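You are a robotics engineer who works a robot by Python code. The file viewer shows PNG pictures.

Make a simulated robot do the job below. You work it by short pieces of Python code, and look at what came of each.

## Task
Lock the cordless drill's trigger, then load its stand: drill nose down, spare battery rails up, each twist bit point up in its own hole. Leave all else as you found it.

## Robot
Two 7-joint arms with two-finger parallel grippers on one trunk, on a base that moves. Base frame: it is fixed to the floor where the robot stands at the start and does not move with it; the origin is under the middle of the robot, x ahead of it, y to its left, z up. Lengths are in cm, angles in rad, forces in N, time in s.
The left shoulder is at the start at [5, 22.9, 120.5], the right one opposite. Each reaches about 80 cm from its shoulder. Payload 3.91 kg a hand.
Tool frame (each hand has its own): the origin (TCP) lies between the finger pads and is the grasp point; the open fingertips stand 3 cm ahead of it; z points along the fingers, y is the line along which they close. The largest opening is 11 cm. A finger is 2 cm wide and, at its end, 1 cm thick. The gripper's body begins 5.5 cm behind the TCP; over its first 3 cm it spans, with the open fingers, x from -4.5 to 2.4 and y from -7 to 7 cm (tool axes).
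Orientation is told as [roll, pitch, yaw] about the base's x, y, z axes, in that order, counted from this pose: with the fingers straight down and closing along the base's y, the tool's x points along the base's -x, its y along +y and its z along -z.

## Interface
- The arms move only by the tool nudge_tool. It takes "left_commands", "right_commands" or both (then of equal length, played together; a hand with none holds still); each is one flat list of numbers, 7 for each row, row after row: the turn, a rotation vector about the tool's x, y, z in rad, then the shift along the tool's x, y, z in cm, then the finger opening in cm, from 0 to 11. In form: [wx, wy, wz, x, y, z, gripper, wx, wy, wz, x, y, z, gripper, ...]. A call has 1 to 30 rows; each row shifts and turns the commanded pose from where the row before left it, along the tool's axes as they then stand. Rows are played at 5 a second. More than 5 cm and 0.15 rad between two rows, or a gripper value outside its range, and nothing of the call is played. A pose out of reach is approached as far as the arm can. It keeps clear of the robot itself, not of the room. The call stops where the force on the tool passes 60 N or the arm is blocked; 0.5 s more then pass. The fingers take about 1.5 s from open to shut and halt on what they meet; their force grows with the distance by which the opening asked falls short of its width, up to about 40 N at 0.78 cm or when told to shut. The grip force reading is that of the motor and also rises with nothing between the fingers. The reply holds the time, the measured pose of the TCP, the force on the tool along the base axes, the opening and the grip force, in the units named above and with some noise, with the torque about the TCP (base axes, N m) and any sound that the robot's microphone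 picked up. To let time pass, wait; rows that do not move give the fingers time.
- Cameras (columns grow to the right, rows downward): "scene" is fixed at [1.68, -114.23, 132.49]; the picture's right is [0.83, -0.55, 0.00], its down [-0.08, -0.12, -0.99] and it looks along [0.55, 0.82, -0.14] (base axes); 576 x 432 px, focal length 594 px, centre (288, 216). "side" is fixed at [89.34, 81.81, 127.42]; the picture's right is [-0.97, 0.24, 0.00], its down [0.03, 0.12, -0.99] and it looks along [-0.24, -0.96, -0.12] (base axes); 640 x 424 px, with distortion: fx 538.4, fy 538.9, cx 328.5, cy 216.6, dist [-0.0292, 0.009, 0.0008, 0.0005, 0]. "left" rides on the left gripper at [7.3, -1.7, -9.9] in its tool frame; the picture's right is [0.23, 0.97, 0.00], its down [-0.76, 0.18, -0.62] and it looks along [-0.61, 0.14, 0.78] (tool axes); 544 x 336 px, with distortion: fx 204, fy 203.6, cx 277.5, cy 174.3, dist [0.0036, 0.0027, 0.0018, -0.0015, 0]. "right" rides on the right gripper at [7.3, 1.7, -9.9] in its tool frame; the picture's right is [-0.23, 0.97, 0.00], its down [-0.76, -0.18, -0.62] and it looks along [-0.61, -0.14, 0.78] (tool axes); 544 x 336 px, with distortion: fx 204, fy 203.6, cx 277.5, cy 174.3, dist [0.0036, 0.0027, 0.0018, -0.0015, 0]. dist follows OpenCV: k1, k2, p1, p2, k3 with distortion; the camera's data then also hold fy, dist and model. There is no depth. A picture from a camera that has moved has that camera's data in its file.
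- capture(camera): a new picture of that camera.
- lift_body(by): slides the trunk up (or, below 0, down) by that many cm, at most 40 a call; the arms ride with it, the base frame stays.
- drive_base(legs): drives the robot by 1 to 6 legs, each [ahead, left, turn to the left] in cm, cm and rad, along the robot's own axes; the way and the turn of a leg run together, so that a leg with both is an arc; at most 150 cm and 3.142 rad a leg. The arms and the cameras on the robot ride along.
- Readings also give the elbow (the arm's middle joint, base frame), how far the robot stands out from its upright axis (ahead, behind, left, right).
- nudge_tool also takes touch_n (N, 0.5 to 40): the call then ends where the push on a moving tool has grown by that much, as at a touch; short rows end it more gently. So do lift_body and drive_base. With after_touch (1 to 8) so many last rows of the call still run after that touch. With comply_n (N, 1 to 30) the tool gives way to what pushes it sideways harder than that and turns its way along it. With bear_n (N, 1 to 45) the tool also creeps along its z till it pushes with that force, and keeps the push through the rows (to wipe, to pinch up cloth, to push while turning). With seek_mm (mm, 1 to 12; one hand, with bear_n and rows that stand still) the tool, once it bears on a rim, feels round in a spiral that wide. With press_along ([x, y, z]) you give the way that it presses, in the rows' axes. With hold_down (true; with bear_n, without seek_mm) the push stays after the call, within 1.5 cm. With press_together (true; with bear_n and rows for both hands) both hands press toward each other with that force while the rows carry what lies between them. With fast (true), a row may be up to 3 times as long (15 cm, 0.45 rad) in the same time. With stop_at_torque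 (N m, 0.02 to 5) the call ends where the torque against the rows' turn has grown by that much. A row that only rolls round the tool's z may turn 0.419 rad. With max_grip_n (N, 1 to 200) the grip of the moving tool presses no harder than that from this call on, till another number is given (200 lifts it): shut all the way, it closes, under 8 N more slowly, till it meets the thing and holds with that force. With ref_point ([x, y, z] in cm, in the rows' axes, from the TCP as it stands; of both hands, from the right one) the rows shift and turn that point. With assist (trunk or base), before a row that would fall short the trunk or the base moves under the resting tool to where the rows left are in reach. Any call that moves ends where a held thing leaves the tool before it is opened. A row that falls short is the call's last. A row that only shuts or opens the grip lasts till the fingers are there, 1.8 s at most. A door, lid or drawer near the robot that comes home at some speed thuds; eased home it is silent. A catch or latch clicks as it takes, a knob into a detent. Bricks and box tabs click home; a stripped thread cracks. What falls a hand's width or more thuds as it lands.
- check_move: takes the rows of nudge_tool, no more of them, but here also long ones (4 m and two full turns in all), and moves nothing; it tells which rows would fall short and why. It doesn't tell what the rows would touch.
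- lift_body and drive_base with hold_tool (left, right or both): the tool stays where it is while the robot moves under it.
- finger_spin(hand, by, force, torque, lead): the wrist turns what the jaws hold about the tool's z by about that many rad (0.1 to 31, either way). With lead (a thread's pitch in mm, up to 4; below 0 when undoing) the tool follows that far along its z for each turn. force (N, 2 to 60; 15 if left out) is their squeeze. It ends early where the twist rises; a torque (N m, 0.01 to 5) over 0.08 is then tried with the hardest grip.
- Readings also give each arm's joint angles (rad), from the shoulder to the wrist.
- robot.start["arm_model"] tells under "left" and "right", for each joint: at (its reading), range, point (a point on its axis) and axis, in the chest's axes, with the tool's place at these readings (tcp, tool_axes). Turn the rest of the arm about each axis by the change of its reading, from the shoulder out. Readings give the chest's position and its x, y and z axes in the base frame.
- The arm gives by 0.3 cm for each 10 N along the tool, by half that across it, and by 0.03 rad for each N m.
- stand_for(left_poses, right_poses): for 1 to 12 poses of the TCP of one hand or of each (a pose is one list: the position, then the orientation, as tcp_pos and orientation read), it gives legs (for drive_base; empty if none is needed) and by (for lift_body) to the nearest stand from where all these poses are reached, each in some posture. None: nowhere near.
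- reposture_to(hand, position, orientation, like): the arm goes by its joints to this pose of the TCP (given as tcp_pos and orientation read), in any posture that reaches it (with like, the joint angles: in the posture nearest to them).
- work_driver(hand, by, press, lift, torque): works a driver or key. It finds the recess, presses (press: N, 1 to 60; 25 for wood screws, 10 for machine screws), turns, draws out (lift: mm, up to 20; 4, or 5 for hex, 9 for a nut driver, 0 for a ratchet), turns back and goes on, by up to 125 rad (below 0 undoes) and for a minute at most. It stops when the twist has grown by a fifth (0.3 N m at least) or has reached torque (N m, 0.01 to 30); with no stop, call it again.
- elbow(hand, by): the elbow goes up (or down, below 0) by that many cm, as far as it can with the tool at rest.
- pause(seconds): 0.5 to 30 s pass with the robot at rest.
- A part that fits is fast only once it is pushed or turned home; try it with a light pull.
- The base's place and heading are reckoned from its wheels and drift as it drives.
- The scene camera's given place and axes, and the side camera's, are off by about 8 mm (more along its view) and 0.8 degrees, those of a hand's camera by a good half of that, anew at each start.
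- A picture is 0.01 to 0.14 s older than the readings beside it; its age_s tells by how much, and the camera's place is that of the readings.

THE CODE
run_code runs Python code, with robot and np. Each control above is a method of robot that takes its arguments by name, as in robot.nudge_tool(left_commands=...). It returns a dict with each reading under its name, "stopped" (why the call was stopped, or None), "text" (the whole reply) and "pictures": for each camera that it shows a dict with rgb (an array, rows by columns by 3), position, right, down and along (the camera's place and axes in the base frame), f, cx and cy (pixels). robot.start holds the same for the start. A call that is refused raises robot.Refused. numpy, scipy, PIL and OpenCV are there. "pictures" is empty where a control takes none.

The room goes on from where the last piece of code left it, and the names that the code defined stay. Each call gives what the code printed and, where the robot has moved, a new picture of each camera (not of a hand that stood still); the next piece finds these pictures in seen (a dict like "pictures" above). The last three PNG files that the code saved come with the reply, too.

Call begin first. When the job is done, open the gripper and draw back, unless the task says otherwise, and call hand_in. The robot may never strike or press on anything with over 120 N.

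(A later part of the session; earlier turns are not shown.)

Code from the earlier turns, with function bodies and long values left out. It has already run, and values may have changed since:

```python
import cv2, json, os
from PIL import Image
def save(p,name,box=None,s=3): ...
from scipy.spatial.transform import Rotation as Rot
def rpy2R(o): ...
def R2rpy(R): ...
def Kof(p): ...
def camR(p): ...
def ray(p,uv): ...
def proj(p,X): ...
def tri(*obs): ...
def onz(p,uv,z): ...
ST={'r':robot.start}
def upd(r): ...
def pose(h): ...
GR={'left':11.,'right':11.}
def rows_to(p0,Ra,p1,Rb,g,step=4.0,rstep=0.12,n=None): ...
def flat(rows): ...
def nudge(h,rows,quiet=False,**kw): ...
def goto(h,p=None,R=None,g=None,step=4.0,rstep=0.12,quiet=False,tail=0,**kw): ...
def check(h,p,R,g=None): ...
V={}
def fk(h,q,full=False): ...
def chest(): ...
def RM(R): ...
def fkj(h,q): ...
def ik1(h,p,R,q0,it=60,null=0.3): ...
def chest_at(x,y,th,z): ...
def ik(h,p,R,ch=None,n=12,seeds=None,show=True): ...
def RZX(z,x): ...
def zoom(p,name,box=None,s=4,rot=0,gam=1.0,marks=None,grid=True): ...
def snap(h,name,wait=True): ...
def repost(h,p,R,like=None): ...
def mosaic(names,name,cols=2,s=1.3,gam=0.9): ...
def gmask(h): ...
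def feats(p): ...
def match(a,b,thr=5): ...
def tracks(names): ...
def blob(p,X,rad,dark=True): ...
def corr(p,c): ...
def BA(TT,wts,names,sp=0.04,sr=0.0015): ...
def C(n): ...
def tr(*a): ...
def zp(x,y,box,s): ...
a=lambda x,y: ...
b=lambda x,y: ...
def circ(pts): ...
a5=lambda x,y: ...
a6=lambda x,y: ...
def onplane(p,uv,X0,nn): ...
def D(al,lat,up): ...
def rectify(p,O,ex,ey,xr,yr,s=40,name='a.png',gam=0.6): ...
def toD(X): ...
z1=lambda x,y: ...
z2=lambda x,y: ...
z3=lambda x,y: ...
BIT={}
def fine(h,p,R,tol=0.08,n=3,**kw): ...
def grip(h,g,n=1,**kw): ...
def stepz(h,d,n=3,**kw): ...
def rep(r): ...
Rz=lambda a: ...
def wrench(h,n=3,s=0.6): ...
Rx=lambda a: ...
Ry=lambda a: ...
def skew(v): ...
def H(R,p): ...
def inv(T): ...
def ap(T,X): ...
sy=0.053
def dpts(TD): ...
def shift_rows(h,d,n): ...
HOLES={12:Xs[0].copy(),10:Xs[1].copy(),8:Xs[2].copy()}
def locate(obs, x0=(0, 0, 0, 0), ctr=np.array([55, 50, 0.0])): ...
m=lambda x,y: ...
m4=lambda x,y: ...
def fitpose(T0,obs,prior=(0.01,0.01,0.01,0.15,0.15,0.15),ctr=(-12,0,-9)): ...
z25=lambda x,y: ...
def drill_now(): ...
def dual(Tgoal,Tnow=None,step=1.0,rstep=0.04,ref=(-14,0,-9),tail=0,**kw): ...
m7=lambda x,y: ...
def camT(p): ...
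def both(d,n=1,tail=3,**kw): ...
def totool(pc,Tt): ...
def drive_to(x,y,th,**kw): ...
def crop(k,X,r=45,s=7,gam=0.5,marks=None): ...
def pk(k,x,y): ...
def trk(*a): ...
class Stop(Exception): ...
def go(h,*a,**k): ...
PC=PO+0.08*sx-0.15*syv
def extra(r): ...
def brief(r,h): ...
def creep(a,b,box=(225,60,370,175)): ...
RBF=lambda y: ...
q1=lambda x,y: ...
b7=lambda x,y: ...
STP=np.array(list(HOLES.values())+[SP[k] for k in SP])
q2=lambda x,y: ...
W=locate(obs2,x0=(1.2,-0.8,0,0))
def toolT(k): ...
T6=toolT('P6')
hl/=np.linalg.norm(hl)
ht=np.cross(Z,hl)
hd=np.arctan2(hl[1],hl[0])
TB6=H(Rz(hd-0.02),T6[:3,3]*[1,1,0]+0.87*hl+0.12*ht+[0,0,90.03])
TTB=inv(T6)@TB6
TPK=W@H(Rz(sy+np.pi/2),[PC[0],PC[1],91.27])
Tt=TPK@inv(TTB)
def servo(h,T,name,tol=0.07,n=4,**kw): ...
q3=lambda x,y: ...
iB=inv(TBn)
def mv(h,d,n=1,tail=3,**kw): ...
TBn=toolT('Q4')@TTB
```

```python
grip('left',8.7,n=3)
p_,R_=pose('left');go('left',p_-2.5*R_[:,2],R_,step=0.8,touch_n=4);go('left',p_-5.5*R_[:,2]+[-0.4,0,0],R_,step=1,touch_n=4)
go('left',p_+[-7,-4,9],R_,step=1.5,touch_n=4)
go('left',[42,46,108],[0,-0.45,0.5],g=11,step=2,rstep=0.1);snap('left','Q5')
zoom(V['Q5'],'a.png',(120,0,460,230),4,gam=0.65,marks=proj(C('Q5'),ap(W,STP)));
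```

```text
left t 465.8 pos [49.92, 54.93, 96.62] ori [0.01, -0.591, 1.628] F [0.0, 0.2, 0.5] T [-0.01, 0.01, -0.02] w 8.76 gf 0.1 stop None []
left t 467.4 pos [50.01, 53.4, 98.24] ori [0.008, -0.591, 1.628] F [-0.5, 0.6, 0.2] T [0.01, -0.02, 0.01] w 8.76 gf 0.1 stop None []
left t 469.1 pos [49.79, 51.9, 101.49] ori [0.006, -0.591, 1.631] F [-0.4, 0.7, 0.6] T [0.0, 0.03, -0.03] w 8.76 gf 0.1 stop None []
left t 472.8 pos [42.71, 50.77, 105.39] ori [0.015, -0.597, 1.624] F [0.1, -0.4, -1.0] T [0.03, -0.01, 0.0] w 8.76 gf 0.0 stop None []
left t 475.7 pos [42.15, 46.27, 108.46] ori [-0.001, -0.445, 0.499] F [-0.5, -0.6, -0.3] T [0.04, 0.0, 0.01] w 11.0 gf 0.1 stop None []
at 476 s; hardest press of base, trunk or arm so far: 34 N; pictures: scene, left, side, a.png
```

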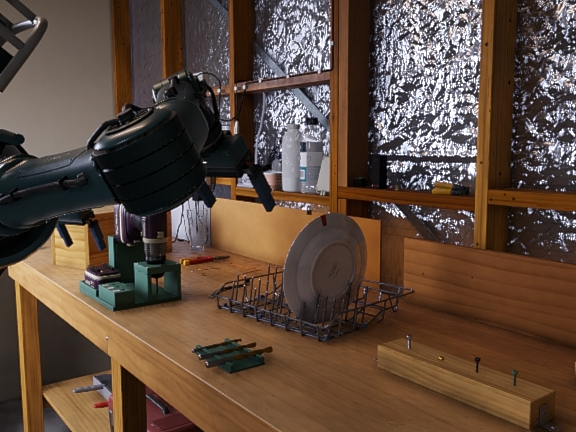

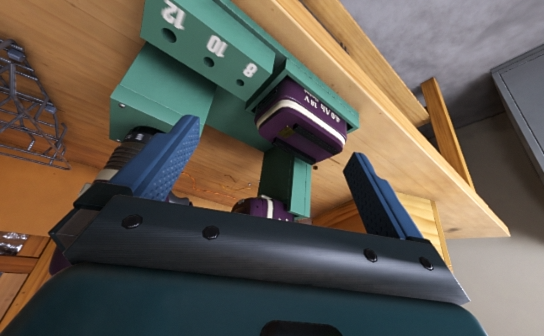

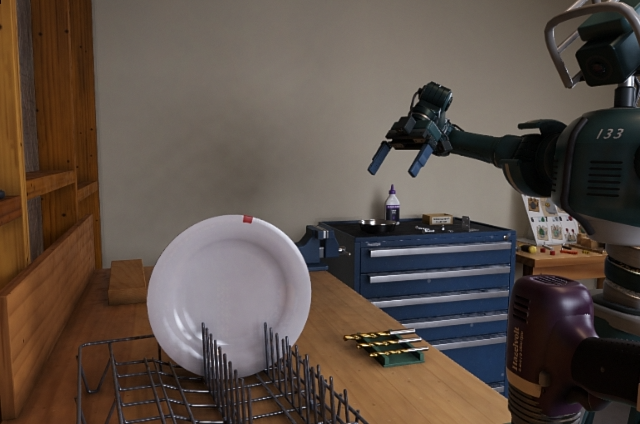

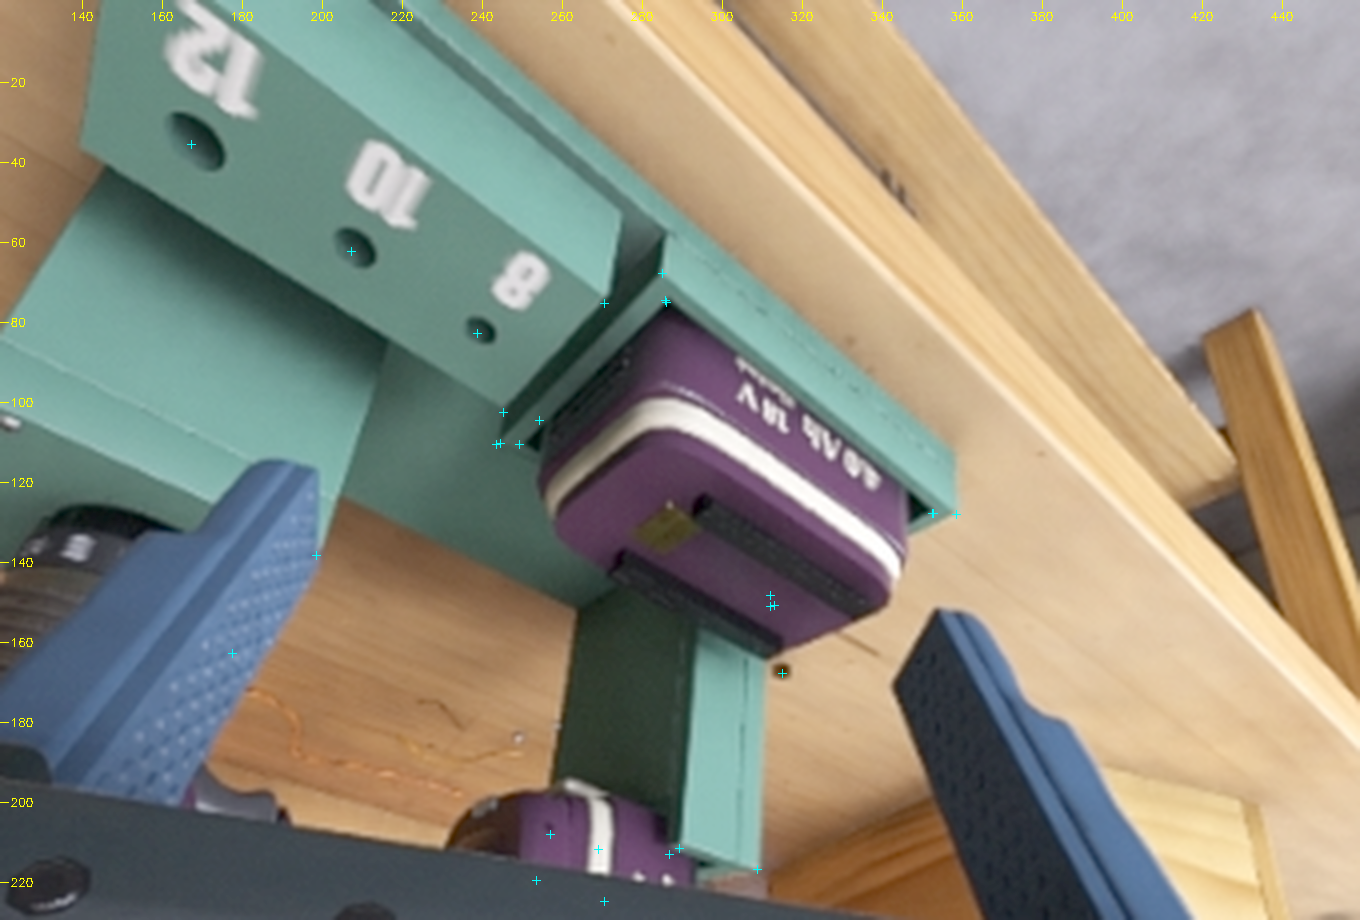

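```python
go('left',[36,40,110],[0,-0.45,0.2],quiet=True)
go('right',[42,-38,122],[0,-0.7,0.3],quiet=True)
r=drive_to(11.5,-9.5,0.047);assert not r['stopped']
vs=[([44,40,105],[0,-0.25,0.05]),([45,47,105],[0,-0.2,-0.55]),([46,37,105],[0,-0.15,0.6])]
for i,(p_,o) in enumerate(vs):
    go('left',p_,o,step=2.5,quiet=True);snap('left','H%d'%i);print(pose('left')[0],ST['r']['left_joint angles'])
Image.fromarray(np.hstack([crop('H%d'%i,ap(W,HOLES[10]),75,3,0.7,marks=ap(W,list(HOLES.values()))) for i in range(3)])).save('a.png')
```

```text
[11.66, -10.18, 0.051] [39.0, 29.5, 58.2, 60.2] None [] [42.56, 37.94, 109.79] [47.78, -40.21, 121.92]
[ 43.72  40.14 105.04] [1.401, 1.787, -1.494, 2.028, 1.504, -1.232, 0.257]
[ 45.14  46.83 104.97] [1.384, 1.696, -1.463, 1.656, 1.707, -1.332, -0.656]
[ 45.84  37.04 104.94] [1.318, 1.613, -1.381, 2.028, 1.421, -1.424, 0.984]
at 487 s; hardest press of base, trunk or arm so far: 34 N; pictures: scene, right, left, side, a.png
```

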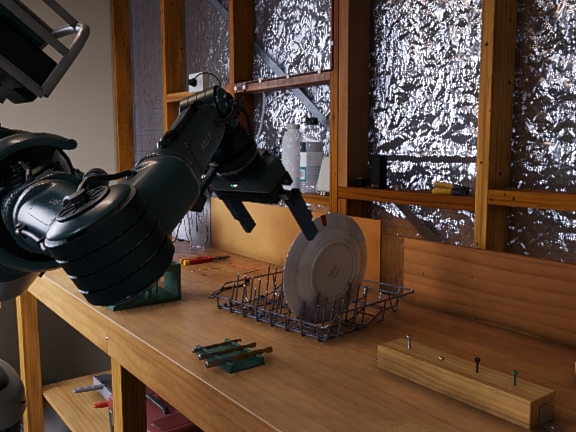

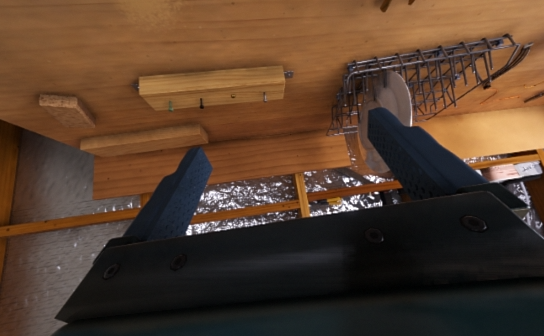

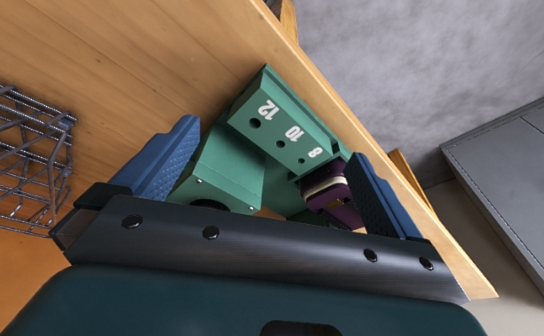

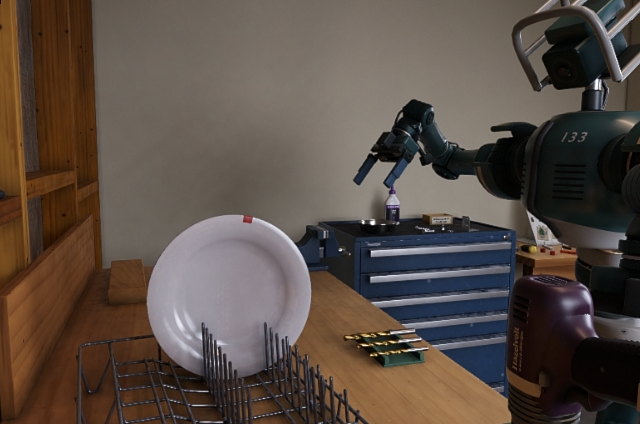

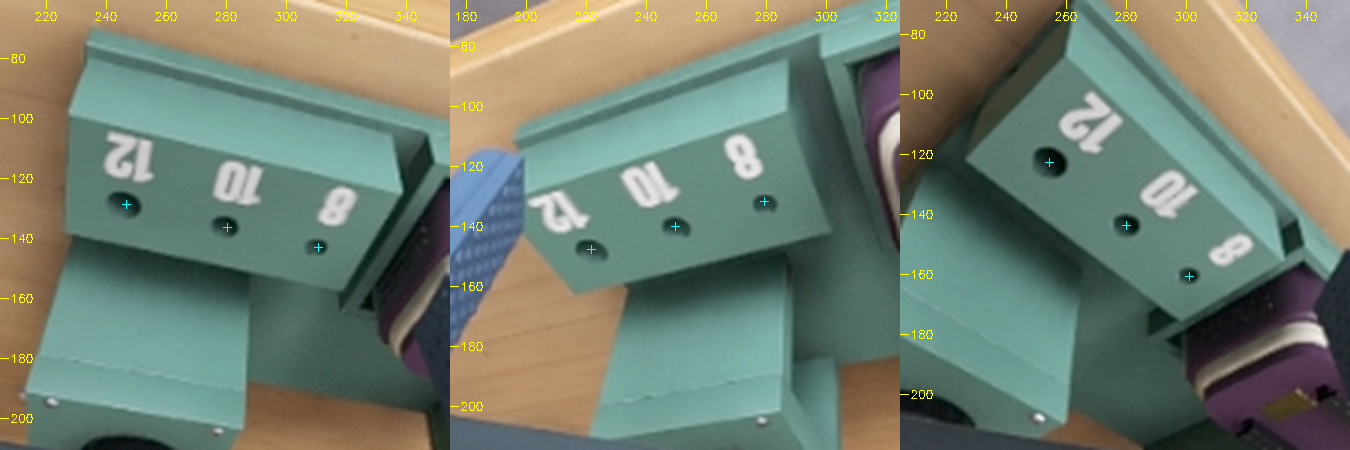

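```python
h0=ap(W,HOLES[10])*[1,1,0]+[0,0,95.0]
def rectraw(p,O,ex,ey,xr,yr,s):
    xs=np.arange(xr[0],xr[1],1/s);ys=np.arange(yr[0],yr[1],1/s);X,Y=np.meshgrid(xs,ys);Wp=O+X[...,None]*ex+Y[...,None]*ey
    uv=proj(p,Wp.reshape(-1,3)).reshape(X.shape+(2,)).astype(np.float32);return cv2.remap(p['rgb'],uv[...,0],uv[...,1],cv2.INTER_CUBIC)
ex,ey=np.array([1.,0,0]),np.array([0,1.,0])
for z in(94.8,94.9,95.0,95.1,95.2):
    I=[rectraw(C('H%d'%i),h0*[1,1,0]+[0,0,z],ex,ey,(-2.9,-0.8),(-1.5,5),20)[...,0].astype(float) for i in range(3)]+[rectraw(C('Q5'),h0*[1,1,0]+[0,0,z],ex,ey,(-2.9,-0.8),(-1.5,5),20)[...,0].astype(float)]
    print(z,np.corrcoef([x.ravel() for x in I])[np.triu_indices(4,1)].round(3))
Image.fromarray(np.hstack([rectify(C(k),h0,ex,ey,(-2,2),(-5.5,5.5),90,None,0.8) for k in('H0','H1','H2')])).save('a.png');print(h0)
go('left',[42,20,108],[0,-0.3,0.1],step=3,quiet=True)
go('left',[49,-8,104],[0,-0.15,0.05],step=3,quiet=True);snap('left','B0');print(ST['r']['left_joint angles'])
go('left',[54,-6,103],[0,0,-0.6],step=3,quiet=True);snap('left','B1')
go('left',[54,-16,103],[0,0,0.7],step=3,quiet=True);snap('left','B2');print(ST['r']['left_joint angles'])
BP=ap(W,[BIT[k][i] for k in(12,10,8) for i in(0,1)])
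Image.fromarray(crop('B0',BP[2:4].mean(0),85,6,0.7,marks=BP)).save('b.png')
Image.fromarray(np.hstack([crop(k,BP[2:4].mean(0),85,4,0.7,marks=BP) for k in('B1','B2')])).save('c.png')
```

```text
94.8 [0.94 0.78 0.84 0.65 0.73 0.94]
94.9 [0.98 0.86 0.84 0.82 0.8  0.95]
95.0 [0.96 0.92 0.84 0.95 0.85 0.94]
95.1 [0.89 0.96 0.83 0.96 0.87 0.9 ]
95.2 [0.8  0.99 0.82 0.85 0.86 0.84]
[49.76 41.49 95.  ]
left t 489.1 pos [42.42, 21.31, 107.82] ori [-0.001, -0.286, 0.127] F [-0.5, 0.2, -0.1] T [-0.01, 0.0, 0.02] w 11.0 gf 0.0 stop None ['left hand out of reach, approached as far as the arm can: row 6 (row 6: joint 4 at its end (1 is at the shoulder); short by 1.0 cm and 0.035 rad)']
Traceback (most recent call last):
  File "code90", line 11, in <module>
    go('left',[42,20,108],[0,-0.3,0.1],step=3,quiet=True)
    ~~^^^^^^^^^^^^^^^^^^^^^^^^^^^^^^^^^^^^^^^^^^^^^^^^^^^
  File "code67", line 6, in go
    brief(r,h);raise Stop(r['stopped'] or 'short')
               ^^^^^^^^^^^^^^^^^^^^^^^^^^^^^^^^^^^
Stop: short
at 489 s; hardest press of base, trunk or arm so far: 34 N; pictures: scene, left, side, a.png
```

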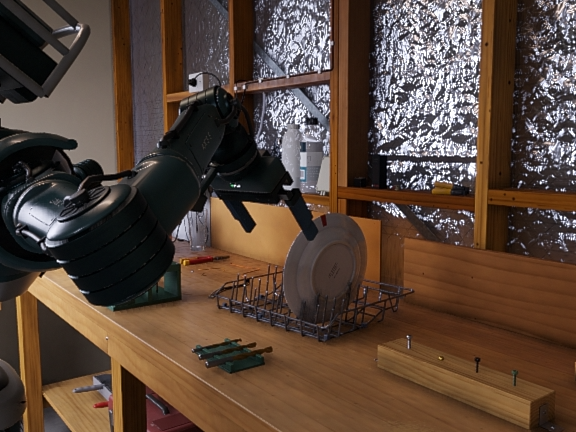

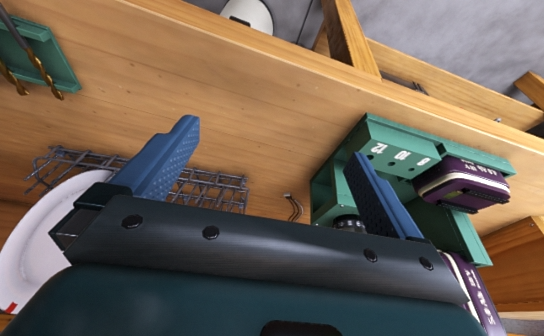

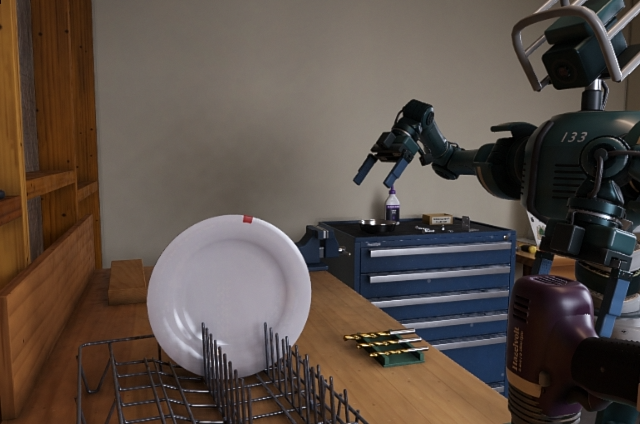

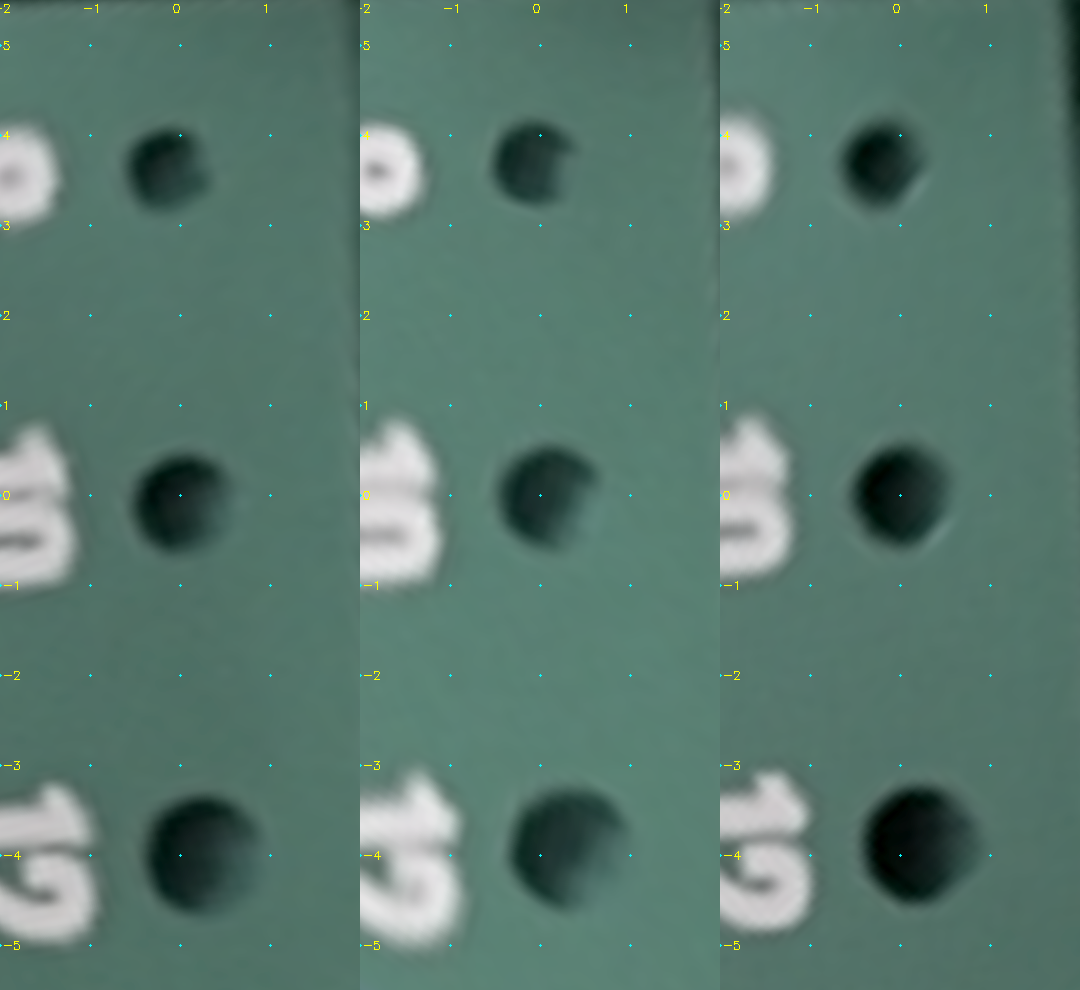

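```python
HN={12:h0+[0.29,-3.94,0],10:h0+[0.08,-0.04,0],8:h0+[-0.12,3.65,0]}
go('left',[50,16,106],[0,-0.15,0.1],step=3,quiet=True)
go('left',[51,-8,104],[0,-0.1,0.05],step=3,quiet=True);snap('left','B0');print(ST['r']['left_joint angles'])
go('left',[54,-6,103],[0,0,-0.6],step=3,quiet=True);snap('left','B1')
go('left',[54,-16,103],[0,0,0.7],step=3,quiet=True);snap('left','B2');print(ST['r']['left_joint angles'])
BP=ap(W,[BIT[k][i] for k in(12,10,8) for i in(0,1)])
for k,nm in(('B0','a.png'),('B1','b.png'),('B2','c.png')):Image.fromarray(crop(k,BP[2:4].mean(0),90,6,0.7,marks=BP)).save(nm)
```

```text
[1.367, 0.29, -1.422, 1.864, 1.307, -1.705, 1.534]
[1.332, -0.002, -1.393, 1.447, 1.307, -1.714, 2.058]
at 499 s; hardest press of base, trunk or arm so far: 34 N; pictures: scene, left, side, a.png, b.png, c.png
```

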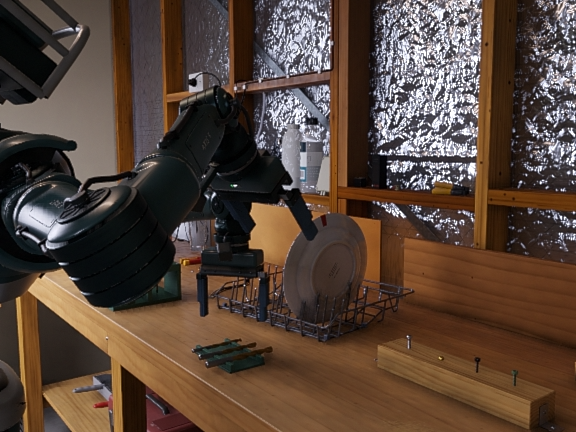

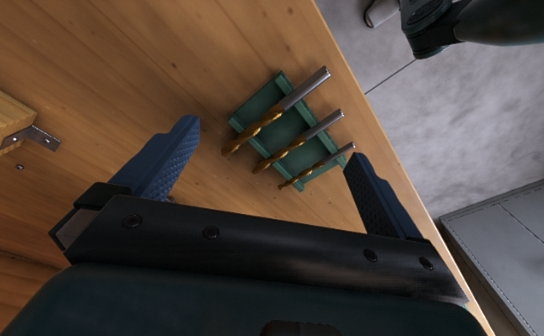

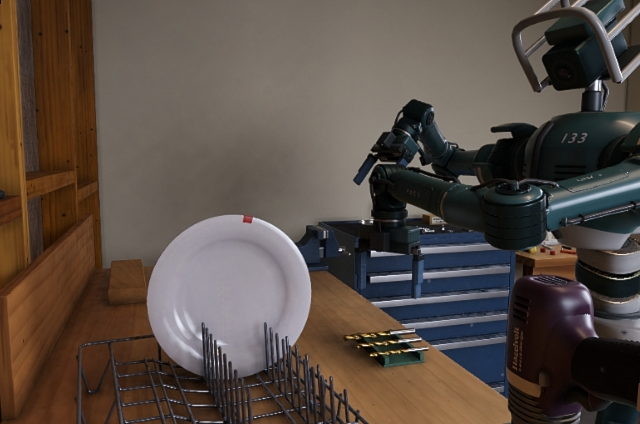

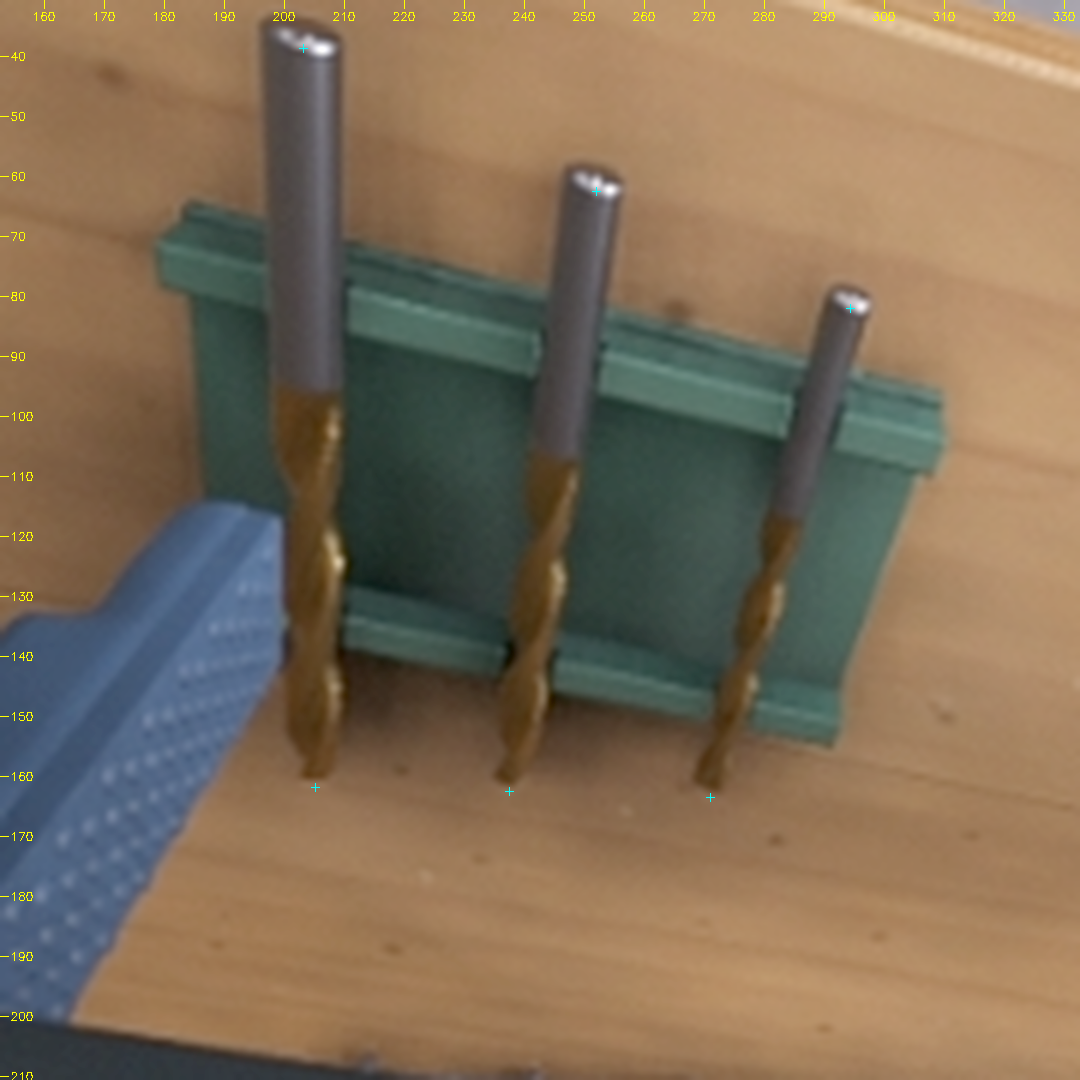

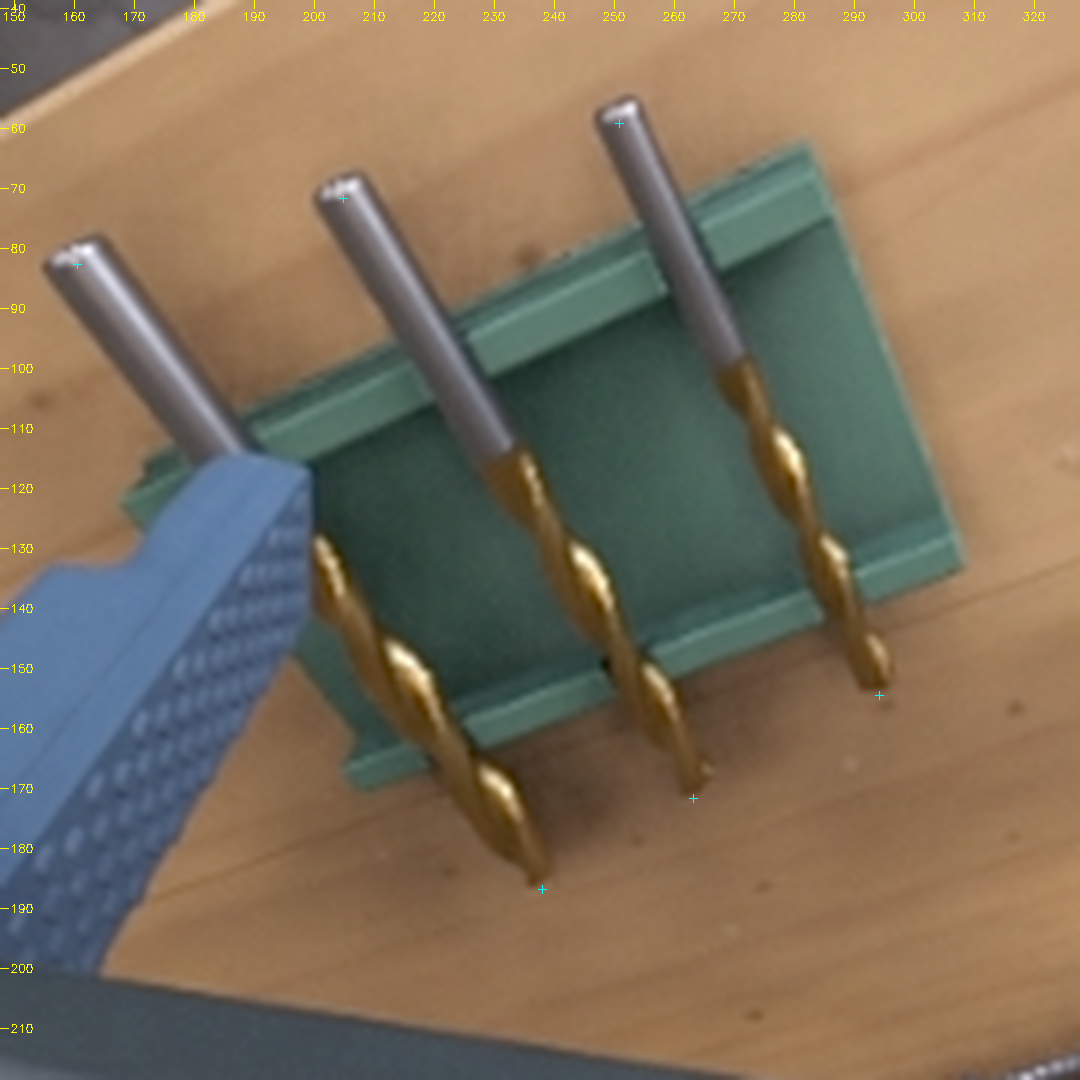

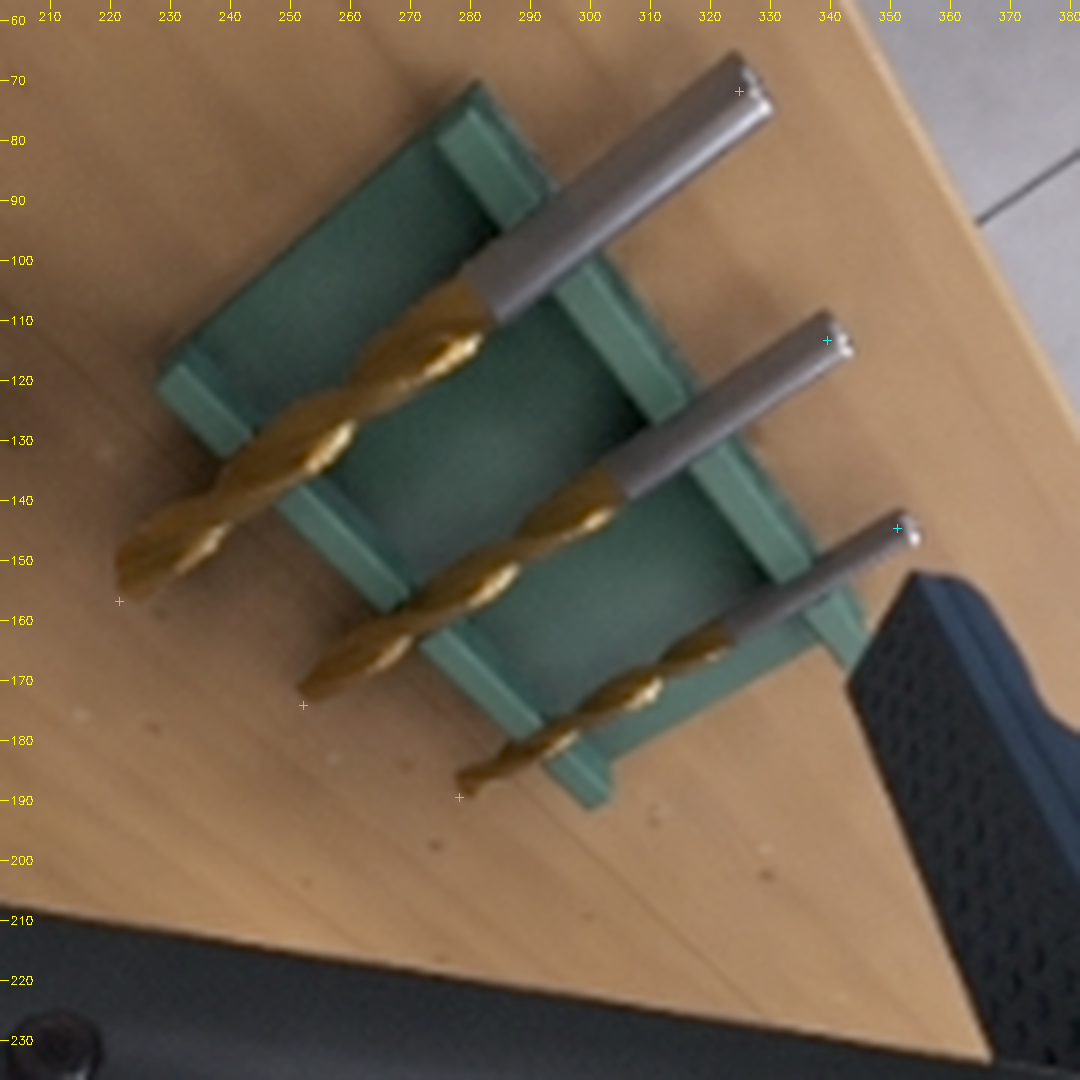

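```python
BN={}
BN[12]=(trk('B0',302,34,'B1',73,252,'B2',752,82),trk('B0',316,778,'B1',541,884,'B2',120,592))
BN[10]=(trk('B0',594,178,'B1',339,187,'B2',840,334),trk('B0',508,784,'B1',696,794,'B2',301,694))
BN[8]=(trk('B0',850,298,'B1',617,108,'B2',911,527),trk('B0',708,788,'B1',877,690,'B2',461,788))
print('shank ends');SH={12:trk('B0',308,392,'B2',480,296),10:trk('B0',555,458,'B1',501,461,'B2',617,481),8:trk('B0',784,518,'B1',736,369,'B2',730,630)}
print('rest');trk('B0',941,438,'B1',824,178);trk('B0',834,745,'B1',964,568,'B2',596,810);trk('B0',843,690,'B1',943,515,'B2',612,762);trk('B0',942,394,'B1',806,142);trk('B0',189,202,'B2',481,81)
for k,(s_,t_) in BN.items():print(k,np.linalg.norm(t_-s_),((t_-s_)/np.linalg.norm(t_-s_)).round(3).tolist())
```

```text
[ 48.15 -16.01  91.71] [[0.4, -0.1], [-0.4, 0.0], [-0.3, 0.2]]
[ 63.05 -15.16  91.98] [[-0.1, 0.2], [-0.0, -0.3], [-0.1, 0.1]]
[ 48.8  -11.43  91.7 ] [[0.7, 0.2], [-0.6, -0.1], [-0.4, -0.0]]
[ 61.96 -10.85  91.8 ] [[0.2, -0.0], [-0.3, -0.3], [-0.3, 0.3]]
[49.37 -6.86 91.59] [[0.8, 0.1], [-0.6, 0.2], [-0.3, -0.1]]
[60.88 -6.32 91.55] [[0.2, 0.2], [-0.3, -0.3], [-0.2, 0.1]]
shank ends
[ 53.61 -15.75  91.87] [[-0.3, -0.8], [-0.3, 0.8]]
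[ 53.65 -11.21  91.72] [[0.4, -0.2], [-0.7, -0.6], [-0.8, 0.7]]
[53.63 -6.67 91.56] [[0.9, -0.1], [-1.1, -0.6], [-0.9, 0.5]]
rest
[51.64 -4.21 90.55] [[0.2, -0.2], [-0.1, 0.4]]
[58.68 -3.92 91.65] [[0.5, 0.3], [-0.7, -0.6], [-0.5, 0.2]]
[58.04 -3.99 90.43] [[-0.1, 0.3], [-0.3, -1.0], [-0.4, 0.4]]
[51.15 -4.34 89.73] [[0.1, -0.1], [-0.0, 0.1]]
[ 51.72 -18.27  90.21] [[0.0, 0.1], [0.0, -0.1]]
12 14.9234970524226 [0.998, 0.057, 0.018]
10 13.163960825050992 [0.999, 0.044, 0.008]
8 11.527389166770211 [0.999, 0.047, -0.003]
at 499 s; hardest press of base, trunk or arm so far: 34 N; pictures: none, as the robot has not moved
```

```python
ZB={8:91.57,10:91.73,12:91.85}
def pick_pose(k,x=56.0,lean=0.12,low=90.72):
    s_,t_=BN[k];d=(t_-s_)*[1,1,0];d/=np.linalg.norm(d);hd=np.arctan2(d[1],d[0]);R=rpy2R([0,lean,hd])
    Gp=s_+d*(x-s_[0])/d[0];Gp[2]=ZB[k];tipz=low+np.sin(lean);u=(Gp[2]-tipz)/np.cos(lean)
    return H(R,Gp-(3-u)*R[:,2]),d,Gp,u
Tp,dB,Gp,u=pick_pose(8);print(Tp[:3,3],u)
Tf=H(Ry(-np.pi/2)@Rz(-0.047)@Tp[:3,:3],HN[8]+[-2.2,0,7.5]);print(R2rpy(Tf[:3,:3]))
ik('left',Tf[:3,3],Tf[:3,:3],seeds=[[1.4,1.7,-1.4,2,1.4,-0.6,0.2],[0.8,1.2,-0.8,2,0.5,-0.6,0.2]])
go('left',Tp[:3,3]+[0,0,6],Tp[:3,:3],g=3.0,step=3,quiet=True)
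servo('left',H(Tp[:3,:3],Tp[:3,3]+[0,0,2.2]),'B3',tol=0.1,n=2)
Image.fromarray(crop('B3',Gp,80,6,0.7,marks=[BN[8][0]*[1,1,0]+[0,0,ZB[8]],Gp,BN[8][1]])).save('a.png')
```

```text
[56.27 -6.54 93.82] 0.7355775990838319
[ 0.   -1.45 -0.  ]
  q [ 0.59  1.8  -1.55  1.85  1.56  0.84 -0.03] m 0.67 elbow [ 11.  44. 129.] wrist [ 29.  45. 105.]
servo err [ 0.11 -0.    0.04] 0.0026 F [0.3, 1.3, 0.5]
at 505 s; hardest press of base, trunk or arm so far: 34 N; pictures: scene, left, side, a.png
```

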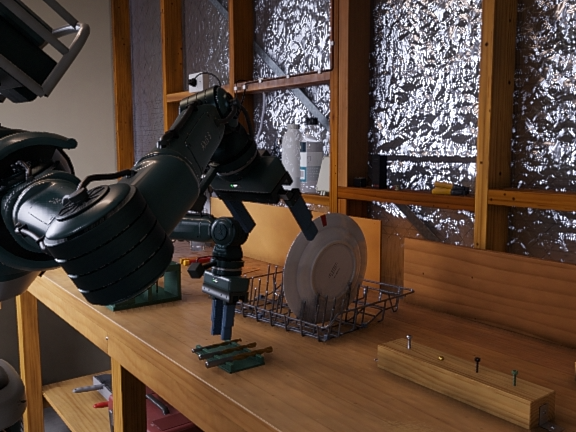

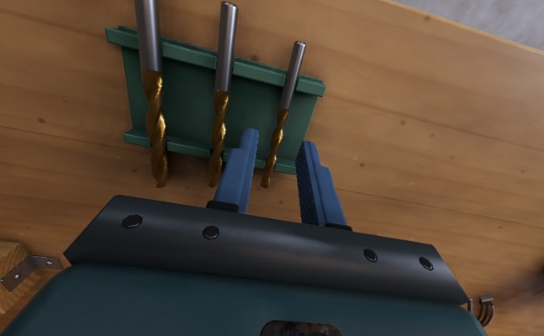

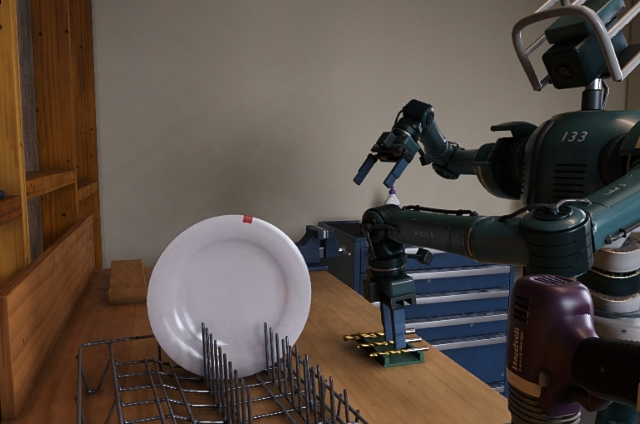

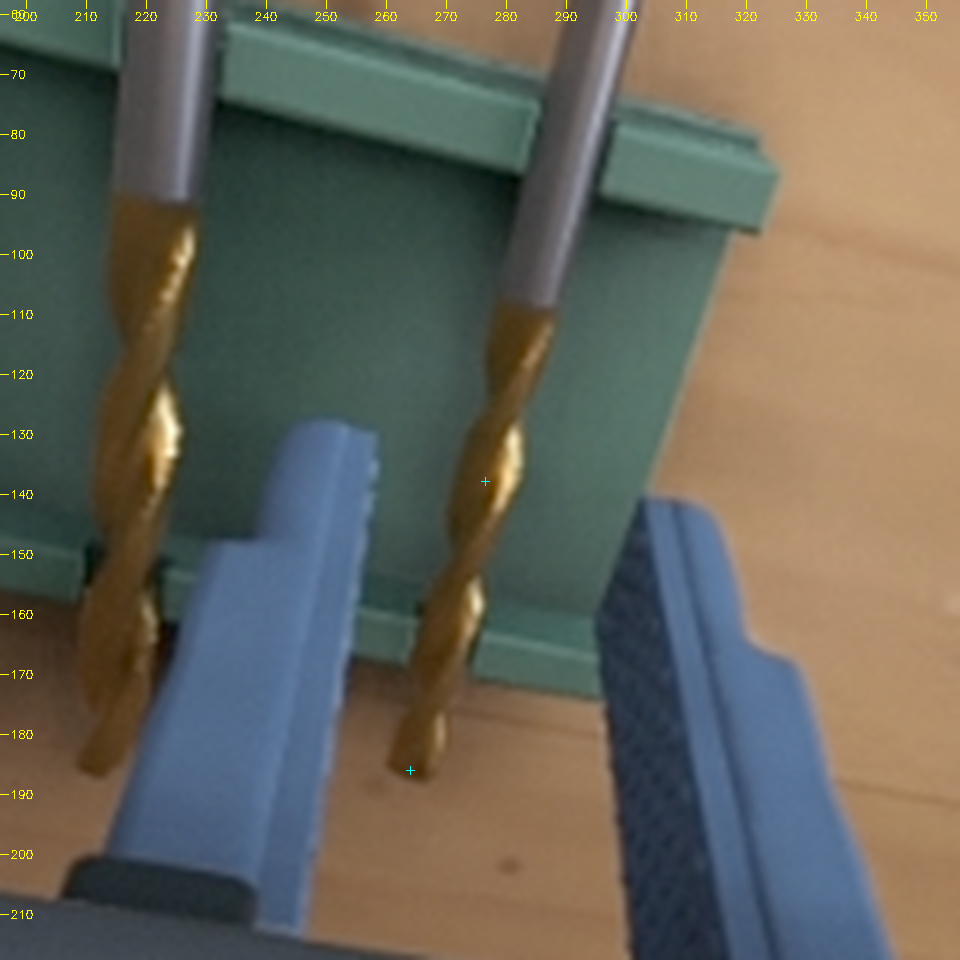

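```python
def pick(k,Tp):
    go('left',pose('left')[0]+[0,0,-1.4],step=0.7,touch_n=3,quiet=True)
    servo('left',Tp,'G%d_0'%k,tol=0.1,n=2,touch_n=3)
    grip('left',k/10+0.7);grip('left',0,n=3,max_grip_n=200)
    snap('left','G%d_1'%k);brief(ST['r'],'left');assert abs(ST['r']['left_grip_width']-k/10)<0.4
    go('left',pose('left')[0]+[0,0,2.2],step=0.5);snap('left','G%d_2'%k)
    Image.fromarray(np.hstack([zoom(V['G%d_%d'%(k,i)],None,(230,10,330,220),4.5,gam=0.7) for i in range(3)])).save('a.png')
pick(8,Tp)
```

```text
servo err [ 0.05  0.02 -0.02] 0.0028 F [0.3, 0.2, -0.5]
left t 509.9 pos [56.3, -6.59, 93.75] ori [0.001, 0.12, 0.038] F [0.2, 0.0, -0.1] T [0.03, -0.03, 0.01] w 1.54 gf 0.0 stop None []
left t 511.1 pos [56.3, -6.6, 93.76] ori [0.001, 0.12, 0.038] F [0.1, 0.0, 0.5] T [0.0, 0.03, 0.02] w 0.65 gf 40.1 stop None []
left t 511.6 pos [56.3, -6.6, 93.76] ori [0.001, 0.12, 0.038] F [0.2, -0.2, 1.1] T [0.01, 0.03, 0.0] w 0.65 gf 39.8 stop None []
left t 513.0 pos [56.35, -6.63, 95.92] ori [0.001, 0.12, 0.038] F [-0.5, -0.7, 0.7] T [0.02, -0.01, 0.0] w 0.65 gf 40.2 stop None []
at 514 s; hardest press of base, trunk or arm so far: 34 N; pictures: scene, left, side, a.png
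```

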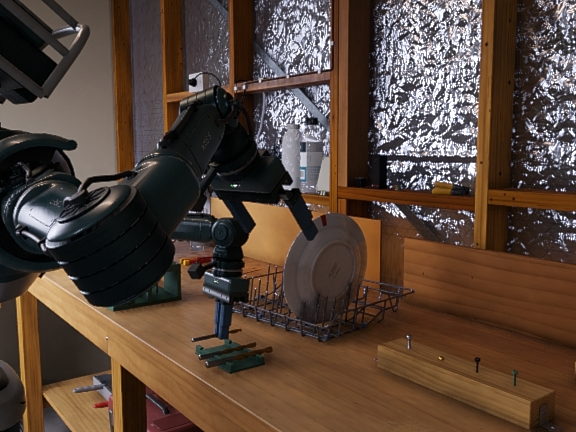

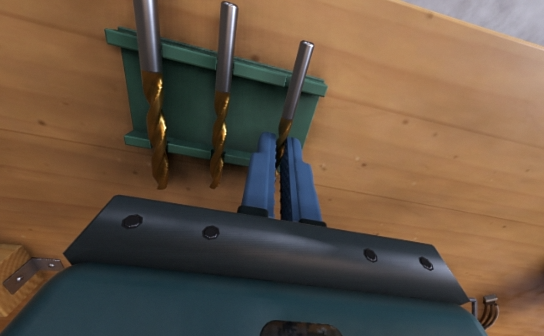

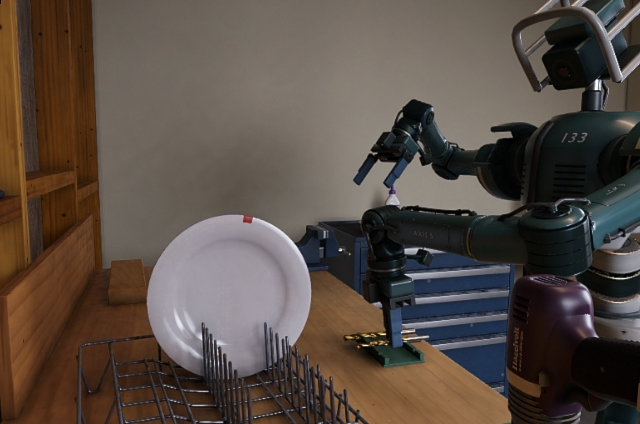

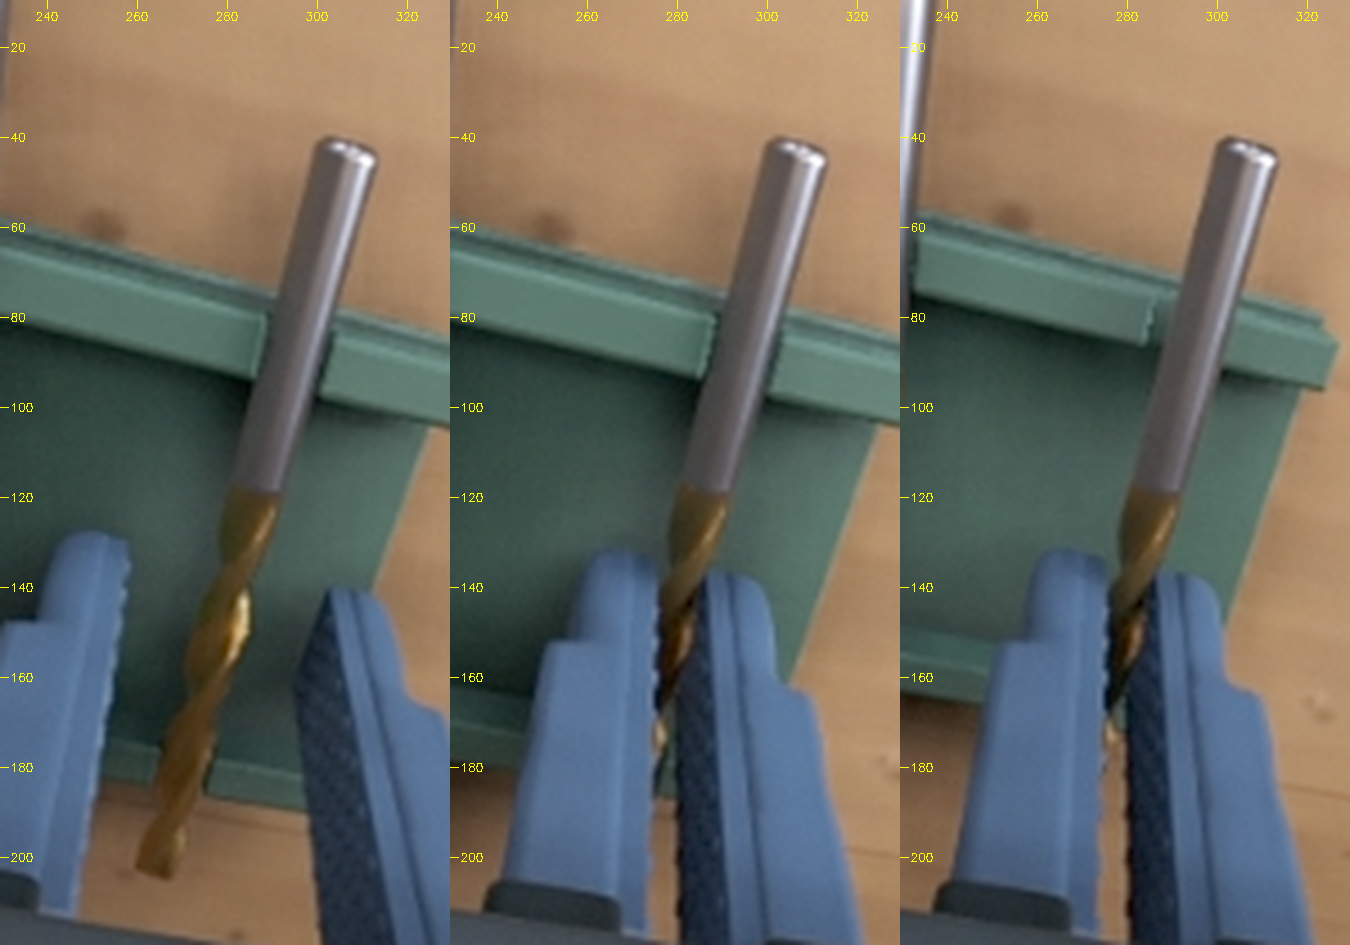

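```python
def bit_in_tool(k,uv_end,uv_mid):
    n='G%d_1'%k;e=onz(C(n),uv_end,ZB[k]);m_=onz(C(n),uv_mid,ZB[k]);d=(m_-e)/np.linalg.norm(m_-e);print('end',e,'survey',BN[k][0],'dir',d.round(3).tolist())
    Tb=H(RZX(d,[0,0,-1]),e);X=inv(toolT(n))@Tb;print('in tool',X[:3,3],X[:3,2].round(3).tolist());return X
g45=lambda x,y:zp(x%450,y,(230,10),4.5)
TTb=bit_in_tool(8,g45(798,148),g45(702,490))
def tool_for(k,dz,hd=0.0,off=(0,0)): return H(Rz(hd),HN[k]+[off[0],off[1],dz])@inv(TTb)
def carry(k,hd=0.0):
    p_,R_=pose('left');go('left',p_+[0,2,7],R_,step=2,quiet=True)
    go('left',[55,16,105],[0,-0.3,0.0],step=3,quiet=True)
    T=tool_for(k,3,hd);go('left',[48,30,108],[0,-1.0,hd],step=3,quiet=True)
    go('left',T[:3,3]+[-2.5,-3,1.5],T[:3,:3],step=2.5,quiet=True)
    go('left',T[:3,3],T[:3,:3],step=1.5,quiet=True);print(ST['r']['left_joint angles'],ST['r']['left_elbow'])
T=tool_for(8,1.5);print(T[:3,3],R2rpy(T[:3,:3]))
carry(8)
servo('left',tool_for(8,1.5),'I0',tol=0.1,n=2)
check('right',[49,26,104],[0,-0.9,1.45])
```

```text
end [49.38 -6.86 91.57] survey [49.37 -6.86 91.59] dir [1.0, 0.027, 0.0]
in tool [6.67 0.06 2.95] [-0.993, -0.012, -0.119]
[ 47.51  45.17 103.48] [-0.1  -1.45  0.1 ]
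[2.22, 2.278, -2.409, 1.904, -0.417, 0.206, 1.484] [0.22, 37.14, 112.32]
servo err [-0.07  0.2  -0.18] 0.0079 F [-0.5, -0.6, -0.7]
right hand would fall short: row 1, 2, 3, 4, 5, 6 (row 1: joint 4 at its end (1 is at the shoulder); short by 2.9 cm and 0.052 rad; another posture of the arm reaches the last pose; with assist the robot looks for a place from which the rows are in reach)
at 525 s; hardest press of base, trunk or arm so far: 34 N; pictures: scene, left, side
```

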